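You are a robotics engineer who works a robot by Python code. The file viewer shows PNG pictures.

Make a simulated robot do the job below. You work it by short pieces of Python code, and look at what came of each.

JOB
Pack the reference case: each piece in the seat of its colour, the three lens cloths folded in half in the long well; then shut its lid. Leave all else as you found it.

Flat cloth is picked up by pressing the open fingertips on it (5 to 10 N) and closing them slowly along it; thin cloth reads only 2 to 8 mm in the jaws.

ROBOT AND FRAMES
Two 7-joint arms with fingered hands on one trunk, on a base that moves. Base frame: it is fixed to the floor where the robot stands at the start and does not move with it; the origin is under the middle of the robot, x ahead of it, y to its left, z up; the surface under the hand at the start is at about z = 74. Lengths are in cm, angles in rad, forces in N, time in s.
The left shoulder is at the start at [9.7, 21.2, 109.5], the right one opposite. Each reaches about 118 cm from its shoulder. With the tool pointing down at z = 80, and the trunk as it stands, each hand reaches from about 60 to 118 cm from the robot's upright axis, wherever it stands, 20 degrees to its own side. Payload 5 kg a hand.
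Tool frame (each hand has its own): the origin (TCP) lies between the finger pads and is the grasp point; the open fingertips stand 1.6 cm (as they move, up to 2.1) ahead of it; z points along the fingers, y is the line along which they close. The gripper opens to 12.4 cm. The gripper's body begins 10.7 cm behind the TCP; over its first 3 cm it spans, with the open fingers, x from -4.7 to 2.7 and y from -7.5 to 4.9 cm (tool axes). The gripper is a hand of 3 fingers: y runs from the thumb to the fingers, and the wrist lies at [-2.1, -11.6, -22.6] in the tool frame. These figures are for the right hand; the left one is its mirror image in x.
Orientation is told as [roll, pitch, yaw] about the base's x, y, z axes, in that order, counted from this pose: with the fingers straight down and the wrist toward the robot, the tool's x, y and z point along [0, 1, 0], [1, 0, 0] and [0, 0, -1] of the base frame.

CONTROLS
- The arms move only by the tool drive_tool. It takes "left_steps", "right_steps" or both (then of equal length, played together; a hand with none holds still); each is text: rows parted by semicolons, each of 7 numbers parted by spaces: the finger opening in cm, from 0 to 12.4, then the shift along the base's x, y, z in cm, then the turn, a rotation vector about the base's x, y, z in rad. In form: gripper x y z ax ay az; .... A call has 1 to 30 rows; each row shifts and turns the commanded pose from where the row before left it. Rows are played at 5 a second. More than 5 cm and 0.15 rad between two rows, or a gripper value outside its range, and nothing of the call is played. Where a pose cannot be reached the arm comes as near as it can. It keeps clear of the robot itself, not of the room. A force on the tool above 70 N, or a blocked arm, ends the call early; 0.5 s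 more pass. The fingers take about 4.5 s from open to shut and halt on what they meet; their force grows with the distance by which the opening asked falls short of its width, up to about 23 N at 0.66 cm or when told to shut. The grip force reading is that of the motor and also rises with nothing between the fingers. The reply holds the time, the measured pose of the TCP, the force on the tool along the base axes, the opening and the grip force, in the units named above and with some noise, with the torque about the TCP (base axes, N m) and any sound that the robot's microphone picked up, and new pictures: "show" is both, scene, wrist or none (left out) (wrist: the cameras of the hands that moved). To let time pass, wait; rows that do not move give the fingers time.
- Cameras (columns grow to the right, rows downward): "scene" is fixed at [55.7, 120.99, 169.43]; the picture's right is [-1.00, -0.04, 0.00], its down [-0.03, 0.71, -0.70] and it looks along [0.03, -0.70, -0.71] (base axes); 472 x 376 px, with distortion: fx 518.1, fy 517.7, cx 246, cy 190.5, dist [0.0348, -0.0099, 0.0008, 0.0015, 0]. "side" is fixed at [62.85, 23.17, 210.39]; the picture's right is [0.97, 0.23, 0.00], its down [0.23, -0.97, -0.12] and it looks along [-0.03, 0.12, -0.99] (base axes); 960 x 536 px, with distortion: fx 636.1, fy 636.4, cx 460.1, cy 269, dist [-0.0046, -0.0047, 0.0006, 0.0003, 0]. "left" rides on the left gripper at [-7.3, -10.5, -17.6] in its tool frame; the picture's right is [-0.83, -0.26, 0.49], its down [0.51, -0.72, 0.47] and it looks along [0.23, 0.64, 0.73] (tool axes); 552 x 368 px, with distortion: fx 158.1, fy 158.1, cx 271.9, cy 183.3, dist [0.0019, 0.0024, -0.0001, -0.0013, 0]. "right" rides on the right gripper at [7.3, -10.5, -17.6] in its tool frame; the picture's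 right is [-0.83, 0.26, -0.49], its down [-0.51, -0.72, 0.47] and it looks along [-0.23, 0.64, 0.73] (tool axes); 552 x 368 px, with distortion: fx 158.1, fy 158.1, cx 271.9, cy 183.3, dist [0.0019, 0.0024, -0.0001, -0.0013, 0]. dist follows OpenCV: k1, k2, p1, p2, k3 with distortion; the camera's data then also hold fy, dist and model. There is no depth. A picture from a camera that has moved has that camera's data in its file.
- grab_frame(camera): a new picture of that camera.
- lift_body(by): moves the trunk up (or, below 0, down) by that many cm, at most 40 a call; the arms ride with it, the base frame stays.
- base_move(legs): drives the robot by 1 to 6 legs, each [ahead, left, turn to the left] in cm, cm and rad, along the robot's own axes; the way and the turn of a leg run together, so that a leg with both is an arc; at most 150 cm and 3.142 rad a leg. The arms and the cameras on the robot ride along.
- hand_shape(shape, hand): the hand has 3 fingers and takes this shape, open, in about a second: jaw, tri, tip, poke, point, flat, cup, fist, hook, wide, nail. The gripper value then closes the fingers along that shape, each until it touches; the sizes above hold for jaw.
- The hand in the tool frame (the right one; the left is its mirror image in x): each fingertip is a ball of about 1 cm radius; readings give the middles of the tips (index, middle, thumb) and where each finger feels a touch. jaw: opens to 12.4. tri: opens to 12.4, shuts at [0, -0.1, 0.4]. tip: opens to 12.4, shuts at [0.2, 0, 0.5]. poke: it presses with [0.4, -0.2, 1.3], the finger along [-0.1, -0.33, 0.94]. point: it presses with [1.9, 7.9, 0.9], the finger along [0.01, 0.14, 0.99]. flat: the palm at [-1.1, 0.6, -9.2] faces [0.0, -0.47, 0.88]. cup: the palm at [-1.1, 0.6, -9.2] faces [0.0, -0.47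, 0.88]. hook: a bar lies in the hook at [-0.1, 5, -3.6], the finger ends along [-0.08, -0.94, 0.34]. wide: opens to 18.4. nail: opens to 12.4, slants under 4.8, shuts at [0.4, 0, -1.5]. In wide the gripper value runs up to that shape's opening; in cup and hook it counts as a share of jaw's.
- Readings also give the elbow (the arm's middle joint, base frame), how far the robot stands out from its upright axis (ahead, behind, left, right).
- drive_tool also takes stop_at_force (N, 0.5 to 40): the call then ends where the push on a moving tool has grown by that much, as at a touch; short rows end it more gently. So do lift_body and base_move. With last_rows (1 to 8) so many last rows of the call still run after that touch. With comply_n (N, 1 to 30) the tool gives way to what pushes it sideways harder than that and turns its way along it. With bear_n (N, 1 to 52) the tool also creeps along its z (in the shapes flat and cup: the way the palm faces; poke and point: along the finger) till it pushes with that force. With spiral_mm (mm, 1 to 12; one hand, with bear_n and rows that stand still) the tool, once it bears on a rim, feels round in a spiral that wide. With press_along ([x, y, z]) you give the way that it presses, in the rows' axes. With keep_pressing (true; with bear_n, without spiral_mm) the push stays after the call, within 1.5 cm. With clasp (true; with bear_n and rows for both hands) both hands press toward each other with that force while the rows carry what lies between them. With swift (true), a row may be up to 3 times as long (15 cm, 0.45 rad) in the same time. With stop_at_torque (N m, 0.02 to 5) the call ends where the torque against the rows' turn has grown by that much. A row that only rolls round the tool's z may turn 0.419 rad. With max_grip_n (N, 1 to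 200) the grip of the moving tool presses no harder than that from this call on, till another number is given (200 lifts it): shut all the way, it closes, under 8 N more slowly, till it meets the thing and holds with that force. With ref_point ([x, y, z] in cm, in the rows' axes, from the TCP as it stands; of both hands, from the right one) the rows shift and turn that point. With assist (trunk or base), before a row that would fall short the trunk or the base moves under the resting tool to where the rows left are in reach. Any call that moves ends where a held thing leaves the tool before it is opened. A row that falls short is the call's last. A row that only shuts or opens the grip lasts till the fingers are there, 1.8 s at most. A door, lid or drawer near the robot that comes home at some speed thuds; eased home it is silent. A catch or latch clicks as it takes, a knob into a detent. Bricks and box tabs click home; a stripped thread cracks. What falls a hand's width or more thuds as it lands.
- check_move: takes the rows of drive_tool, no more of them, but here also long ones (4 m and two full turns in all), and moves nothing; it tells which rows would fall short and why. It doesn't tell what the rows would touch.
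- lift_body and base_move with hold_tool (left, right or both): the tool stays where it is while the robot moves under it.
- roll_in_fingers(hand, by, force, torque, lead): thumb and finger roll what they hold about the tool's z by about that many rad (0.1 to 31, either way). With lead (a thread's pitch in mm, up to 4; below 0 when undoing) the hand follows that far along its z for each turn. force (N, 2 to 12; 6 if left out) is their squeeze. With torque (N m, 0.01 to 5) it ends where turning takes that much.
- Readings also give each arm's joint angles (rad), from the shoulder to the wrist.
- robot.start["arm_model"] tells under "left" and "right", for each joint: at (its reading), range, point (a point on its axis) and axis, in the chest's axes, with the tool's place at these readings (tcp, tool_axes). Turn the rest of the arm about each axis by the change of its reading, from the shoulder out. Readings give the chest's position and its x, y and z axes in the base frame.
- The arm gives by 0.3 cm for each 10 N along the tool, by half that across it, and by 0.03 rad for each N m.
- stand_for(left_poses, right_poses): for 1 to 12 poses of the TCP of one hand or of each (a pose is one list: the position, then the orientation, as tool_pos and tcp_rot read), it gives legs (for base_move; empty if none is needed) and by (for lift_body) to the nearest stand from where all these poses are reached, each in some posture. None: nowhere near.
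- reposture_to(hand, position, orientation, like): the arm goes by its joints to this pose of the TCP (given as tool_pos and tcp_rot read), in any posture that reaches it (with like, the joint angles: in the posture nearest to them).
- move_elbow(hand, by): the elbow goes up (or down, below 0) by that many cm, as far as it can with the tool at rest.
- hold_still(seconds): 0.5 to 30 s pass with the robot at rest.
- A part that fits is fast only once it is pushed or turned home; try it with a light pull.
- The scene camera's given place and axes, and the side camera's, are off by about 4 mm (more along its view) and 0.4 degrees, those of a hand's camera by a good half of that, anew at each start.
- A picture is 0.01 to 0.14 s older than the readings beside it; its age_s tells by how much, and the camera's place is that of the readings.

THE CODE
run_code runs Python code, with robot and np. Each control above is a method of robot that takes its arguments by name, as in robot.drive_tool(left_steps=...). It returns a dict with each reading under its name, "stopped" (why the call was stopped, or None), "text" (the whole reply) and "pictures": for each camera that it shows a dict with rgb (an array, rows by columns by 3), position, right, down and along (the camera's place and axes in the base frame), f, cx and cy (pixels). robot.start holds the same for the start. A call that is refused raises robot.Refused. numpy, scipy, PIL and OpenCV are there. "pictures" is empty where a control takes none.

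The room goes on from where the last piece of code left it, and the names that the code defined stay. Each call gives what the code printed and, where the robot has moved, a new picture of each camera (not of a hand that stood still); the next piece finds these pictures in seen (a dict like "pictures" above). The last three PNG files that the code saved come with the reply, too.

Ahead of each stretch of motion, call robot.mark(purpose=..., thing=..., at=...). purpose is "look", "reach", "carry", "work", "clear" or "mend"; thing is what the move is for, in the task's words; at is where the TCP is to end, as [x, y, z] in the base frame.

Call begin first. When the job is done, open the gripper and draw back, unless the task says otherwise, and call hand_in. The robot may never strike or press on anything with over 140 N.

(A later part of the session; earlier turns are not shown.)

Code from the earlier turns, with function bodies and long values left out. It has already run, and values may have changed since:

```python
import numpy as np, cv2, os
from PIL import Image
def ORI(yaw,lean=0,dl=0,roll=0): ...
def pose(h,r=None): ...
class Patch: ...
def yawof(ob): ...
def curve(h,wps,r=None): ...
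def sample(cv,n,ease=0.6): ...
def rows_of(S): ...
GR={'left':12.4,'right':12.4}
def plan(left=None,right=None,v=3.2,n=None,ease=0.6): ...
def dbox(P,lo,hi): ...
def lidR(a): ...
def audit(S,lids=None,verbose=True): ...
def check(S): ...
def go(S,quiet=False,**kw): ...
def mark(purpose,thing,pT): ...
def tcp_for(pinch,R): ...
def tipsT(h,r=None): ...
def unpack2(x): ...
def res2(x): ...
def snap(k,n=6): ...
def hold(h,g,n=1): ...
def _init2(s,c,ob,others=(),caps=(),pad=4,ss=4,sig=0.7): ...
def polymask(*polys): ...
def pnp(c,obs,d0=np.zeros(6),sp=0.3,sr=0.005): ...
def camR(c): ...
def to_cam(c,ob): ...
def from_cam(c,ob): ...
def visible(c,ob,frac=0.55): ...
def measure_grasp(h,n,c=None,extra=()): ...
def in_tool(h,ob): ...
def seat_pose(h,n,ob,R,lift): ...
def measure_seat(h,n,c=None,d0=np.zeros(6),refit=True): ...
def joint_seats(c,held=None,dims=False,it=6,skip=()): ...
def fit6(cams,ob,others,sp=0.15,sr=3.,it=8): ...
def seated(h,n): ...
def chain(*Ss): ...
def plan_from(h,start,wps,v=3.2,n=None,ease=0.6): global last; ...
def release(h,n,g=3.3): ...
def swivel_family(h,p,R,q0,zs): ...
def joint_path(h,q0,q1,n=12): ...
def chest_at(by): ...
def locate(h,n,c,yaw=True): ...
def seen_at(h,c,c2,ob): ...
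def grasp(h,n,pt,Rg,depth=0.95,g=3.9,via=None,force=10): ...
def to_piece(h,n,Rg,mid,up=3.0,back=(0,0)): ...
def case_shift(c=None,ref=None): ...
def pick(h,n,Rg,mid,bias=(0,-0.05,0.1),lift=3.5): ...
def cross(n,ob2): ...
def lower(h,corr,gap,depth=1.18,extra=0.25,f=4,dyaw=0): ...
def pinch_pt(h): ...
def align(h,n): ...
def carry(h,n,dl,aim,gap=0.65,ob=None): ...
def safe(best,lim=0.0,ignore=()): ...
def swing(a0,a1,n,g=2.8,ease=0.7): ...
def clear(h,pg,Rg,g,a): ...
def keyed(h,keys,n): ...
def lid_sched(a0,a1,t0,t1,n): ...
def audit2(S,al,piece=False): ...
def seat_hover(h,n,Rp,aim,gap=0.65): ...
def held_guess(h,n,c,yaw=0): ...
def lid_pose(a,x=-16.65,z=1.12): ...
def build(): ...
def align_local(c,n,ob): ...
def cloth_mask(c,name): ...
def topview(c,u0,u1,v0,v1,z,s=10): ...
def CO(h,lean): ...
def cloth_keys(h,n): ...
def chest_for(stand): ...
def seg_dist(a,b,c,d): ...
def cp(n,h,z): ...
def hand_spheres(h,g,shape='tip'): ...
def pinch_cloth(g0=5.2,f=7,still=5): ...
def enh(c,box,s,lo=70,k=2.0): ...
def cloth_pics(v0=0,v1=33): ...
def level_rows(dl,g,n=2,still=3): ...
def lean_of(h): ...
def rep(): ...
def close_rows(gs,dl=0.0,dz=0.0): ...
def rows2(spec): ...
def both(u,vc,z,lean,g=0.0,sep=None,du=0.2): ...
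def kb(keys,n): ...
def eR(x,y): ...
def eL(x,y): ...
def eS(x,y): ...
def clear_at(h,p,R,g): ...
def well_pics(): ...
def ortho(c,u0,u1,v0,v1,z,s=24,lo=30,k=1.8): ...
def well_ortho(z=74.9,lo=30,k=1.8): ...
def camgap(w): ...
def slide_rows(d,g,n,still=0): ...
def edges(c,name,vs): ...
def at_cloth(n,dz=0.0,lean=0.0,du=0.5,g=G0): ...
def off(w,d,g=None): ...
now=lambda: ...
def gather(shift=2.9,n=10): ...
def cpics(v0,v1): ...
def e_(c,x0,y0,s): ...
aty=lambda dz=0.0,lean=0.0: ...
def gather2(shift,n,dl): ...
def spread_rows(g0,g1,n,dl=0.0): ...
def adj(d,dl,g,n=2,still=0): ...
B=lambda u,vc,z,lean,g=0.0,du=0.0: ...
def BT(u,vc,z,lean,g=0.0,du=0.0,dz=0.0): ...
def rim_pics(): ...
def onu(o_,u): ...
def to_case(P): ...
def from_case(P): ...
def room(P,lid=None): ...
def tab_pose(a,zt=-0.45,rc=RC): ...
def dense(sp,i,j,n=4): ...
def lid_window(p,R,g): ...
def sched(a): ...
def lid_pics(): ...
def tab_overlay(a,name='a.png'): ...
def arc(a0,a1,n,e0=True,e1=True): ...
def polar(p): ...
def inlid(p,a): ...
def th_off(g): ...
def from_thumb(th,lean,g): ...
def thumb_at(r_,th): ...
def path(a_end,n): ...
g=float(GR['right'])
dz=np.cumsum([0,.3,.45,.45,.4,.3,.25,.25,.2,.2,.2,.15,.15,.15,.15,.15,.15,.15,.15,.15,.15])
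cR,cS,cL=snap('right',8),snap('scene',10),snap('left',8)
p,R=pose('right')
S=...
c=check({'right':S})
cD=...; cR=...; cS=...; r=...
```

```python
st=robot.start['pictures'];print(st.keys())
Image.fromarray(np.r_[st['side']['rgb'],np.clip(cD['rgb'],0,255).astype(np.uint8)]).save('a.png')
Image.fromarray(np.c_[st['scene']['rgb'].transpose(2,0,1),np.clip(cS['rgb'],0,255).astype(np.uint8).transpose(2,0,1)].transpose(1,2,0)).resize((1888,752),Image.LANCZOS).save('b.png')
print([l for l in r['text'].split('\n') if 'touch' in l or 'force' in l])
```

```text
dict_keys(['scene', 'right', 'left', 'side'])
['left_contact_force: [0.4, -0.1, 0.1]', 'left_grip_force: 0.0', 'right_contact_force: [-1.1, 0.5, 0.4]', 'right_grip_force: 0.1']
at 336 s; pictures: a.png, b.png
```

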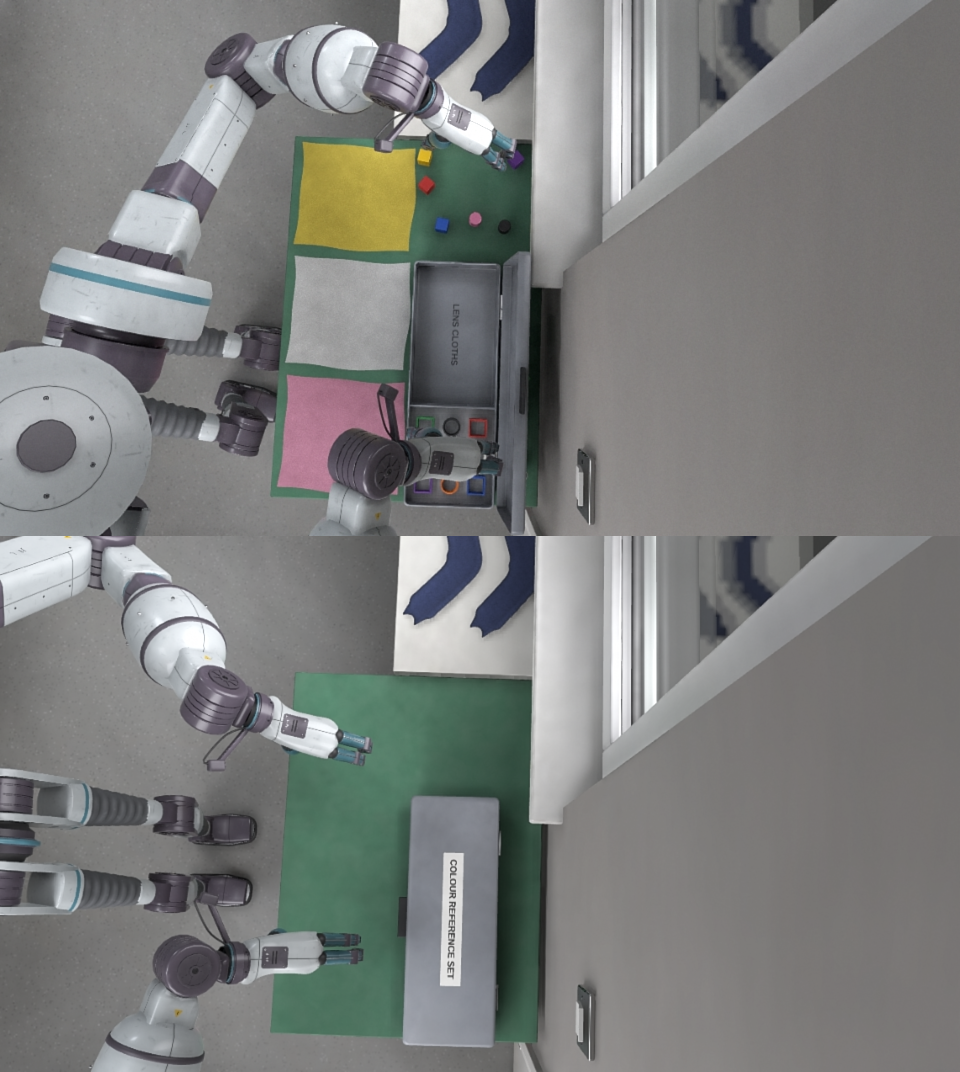

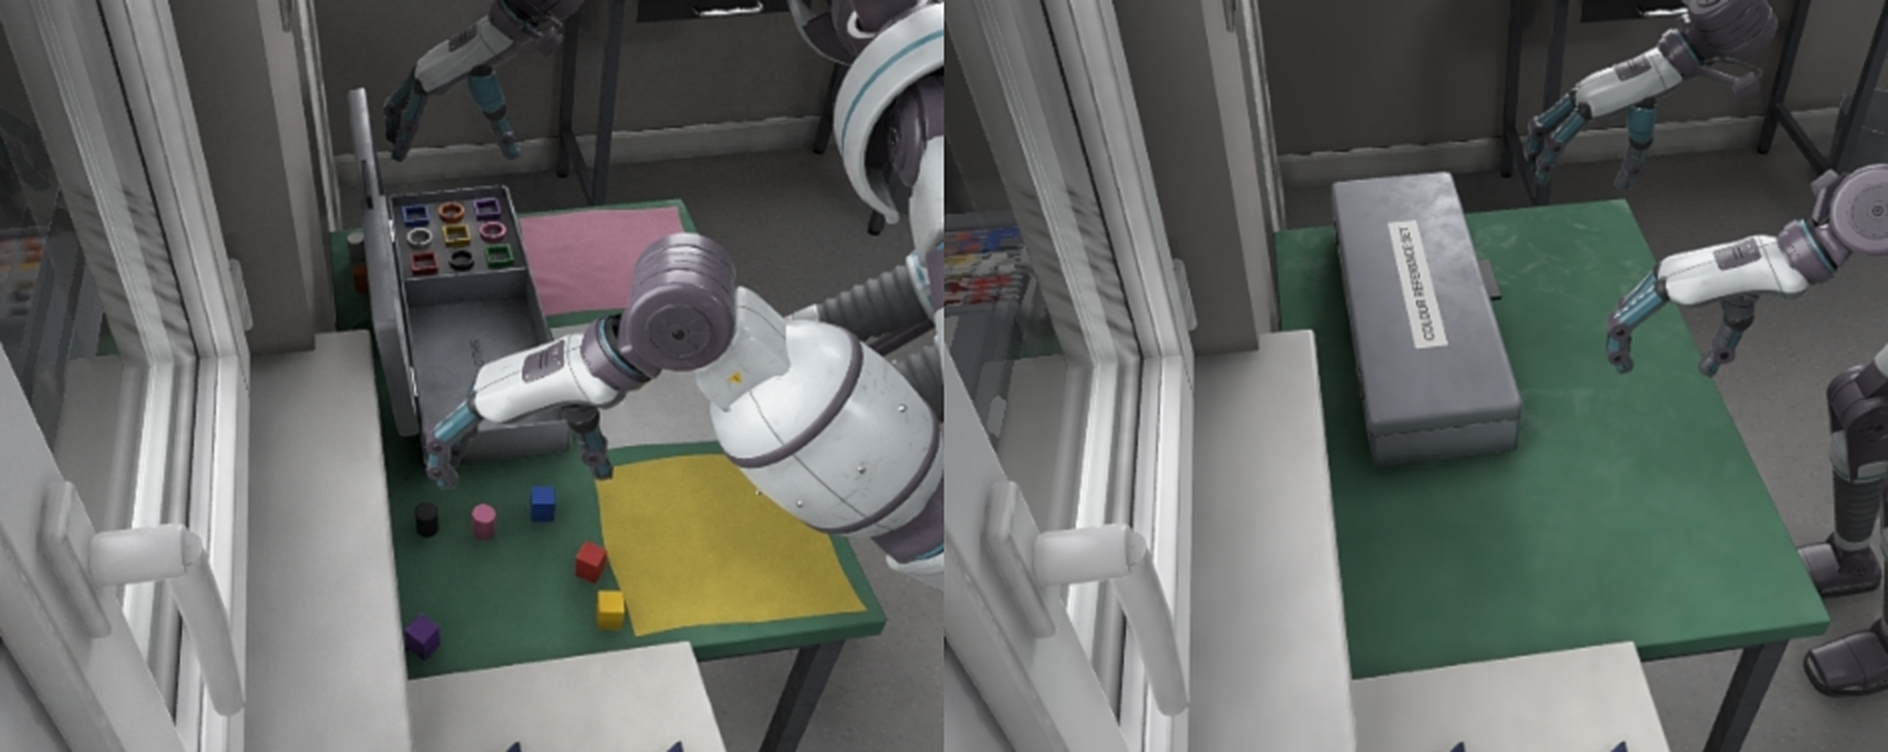

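Request:
hand_in()

```text
Handed in.
```

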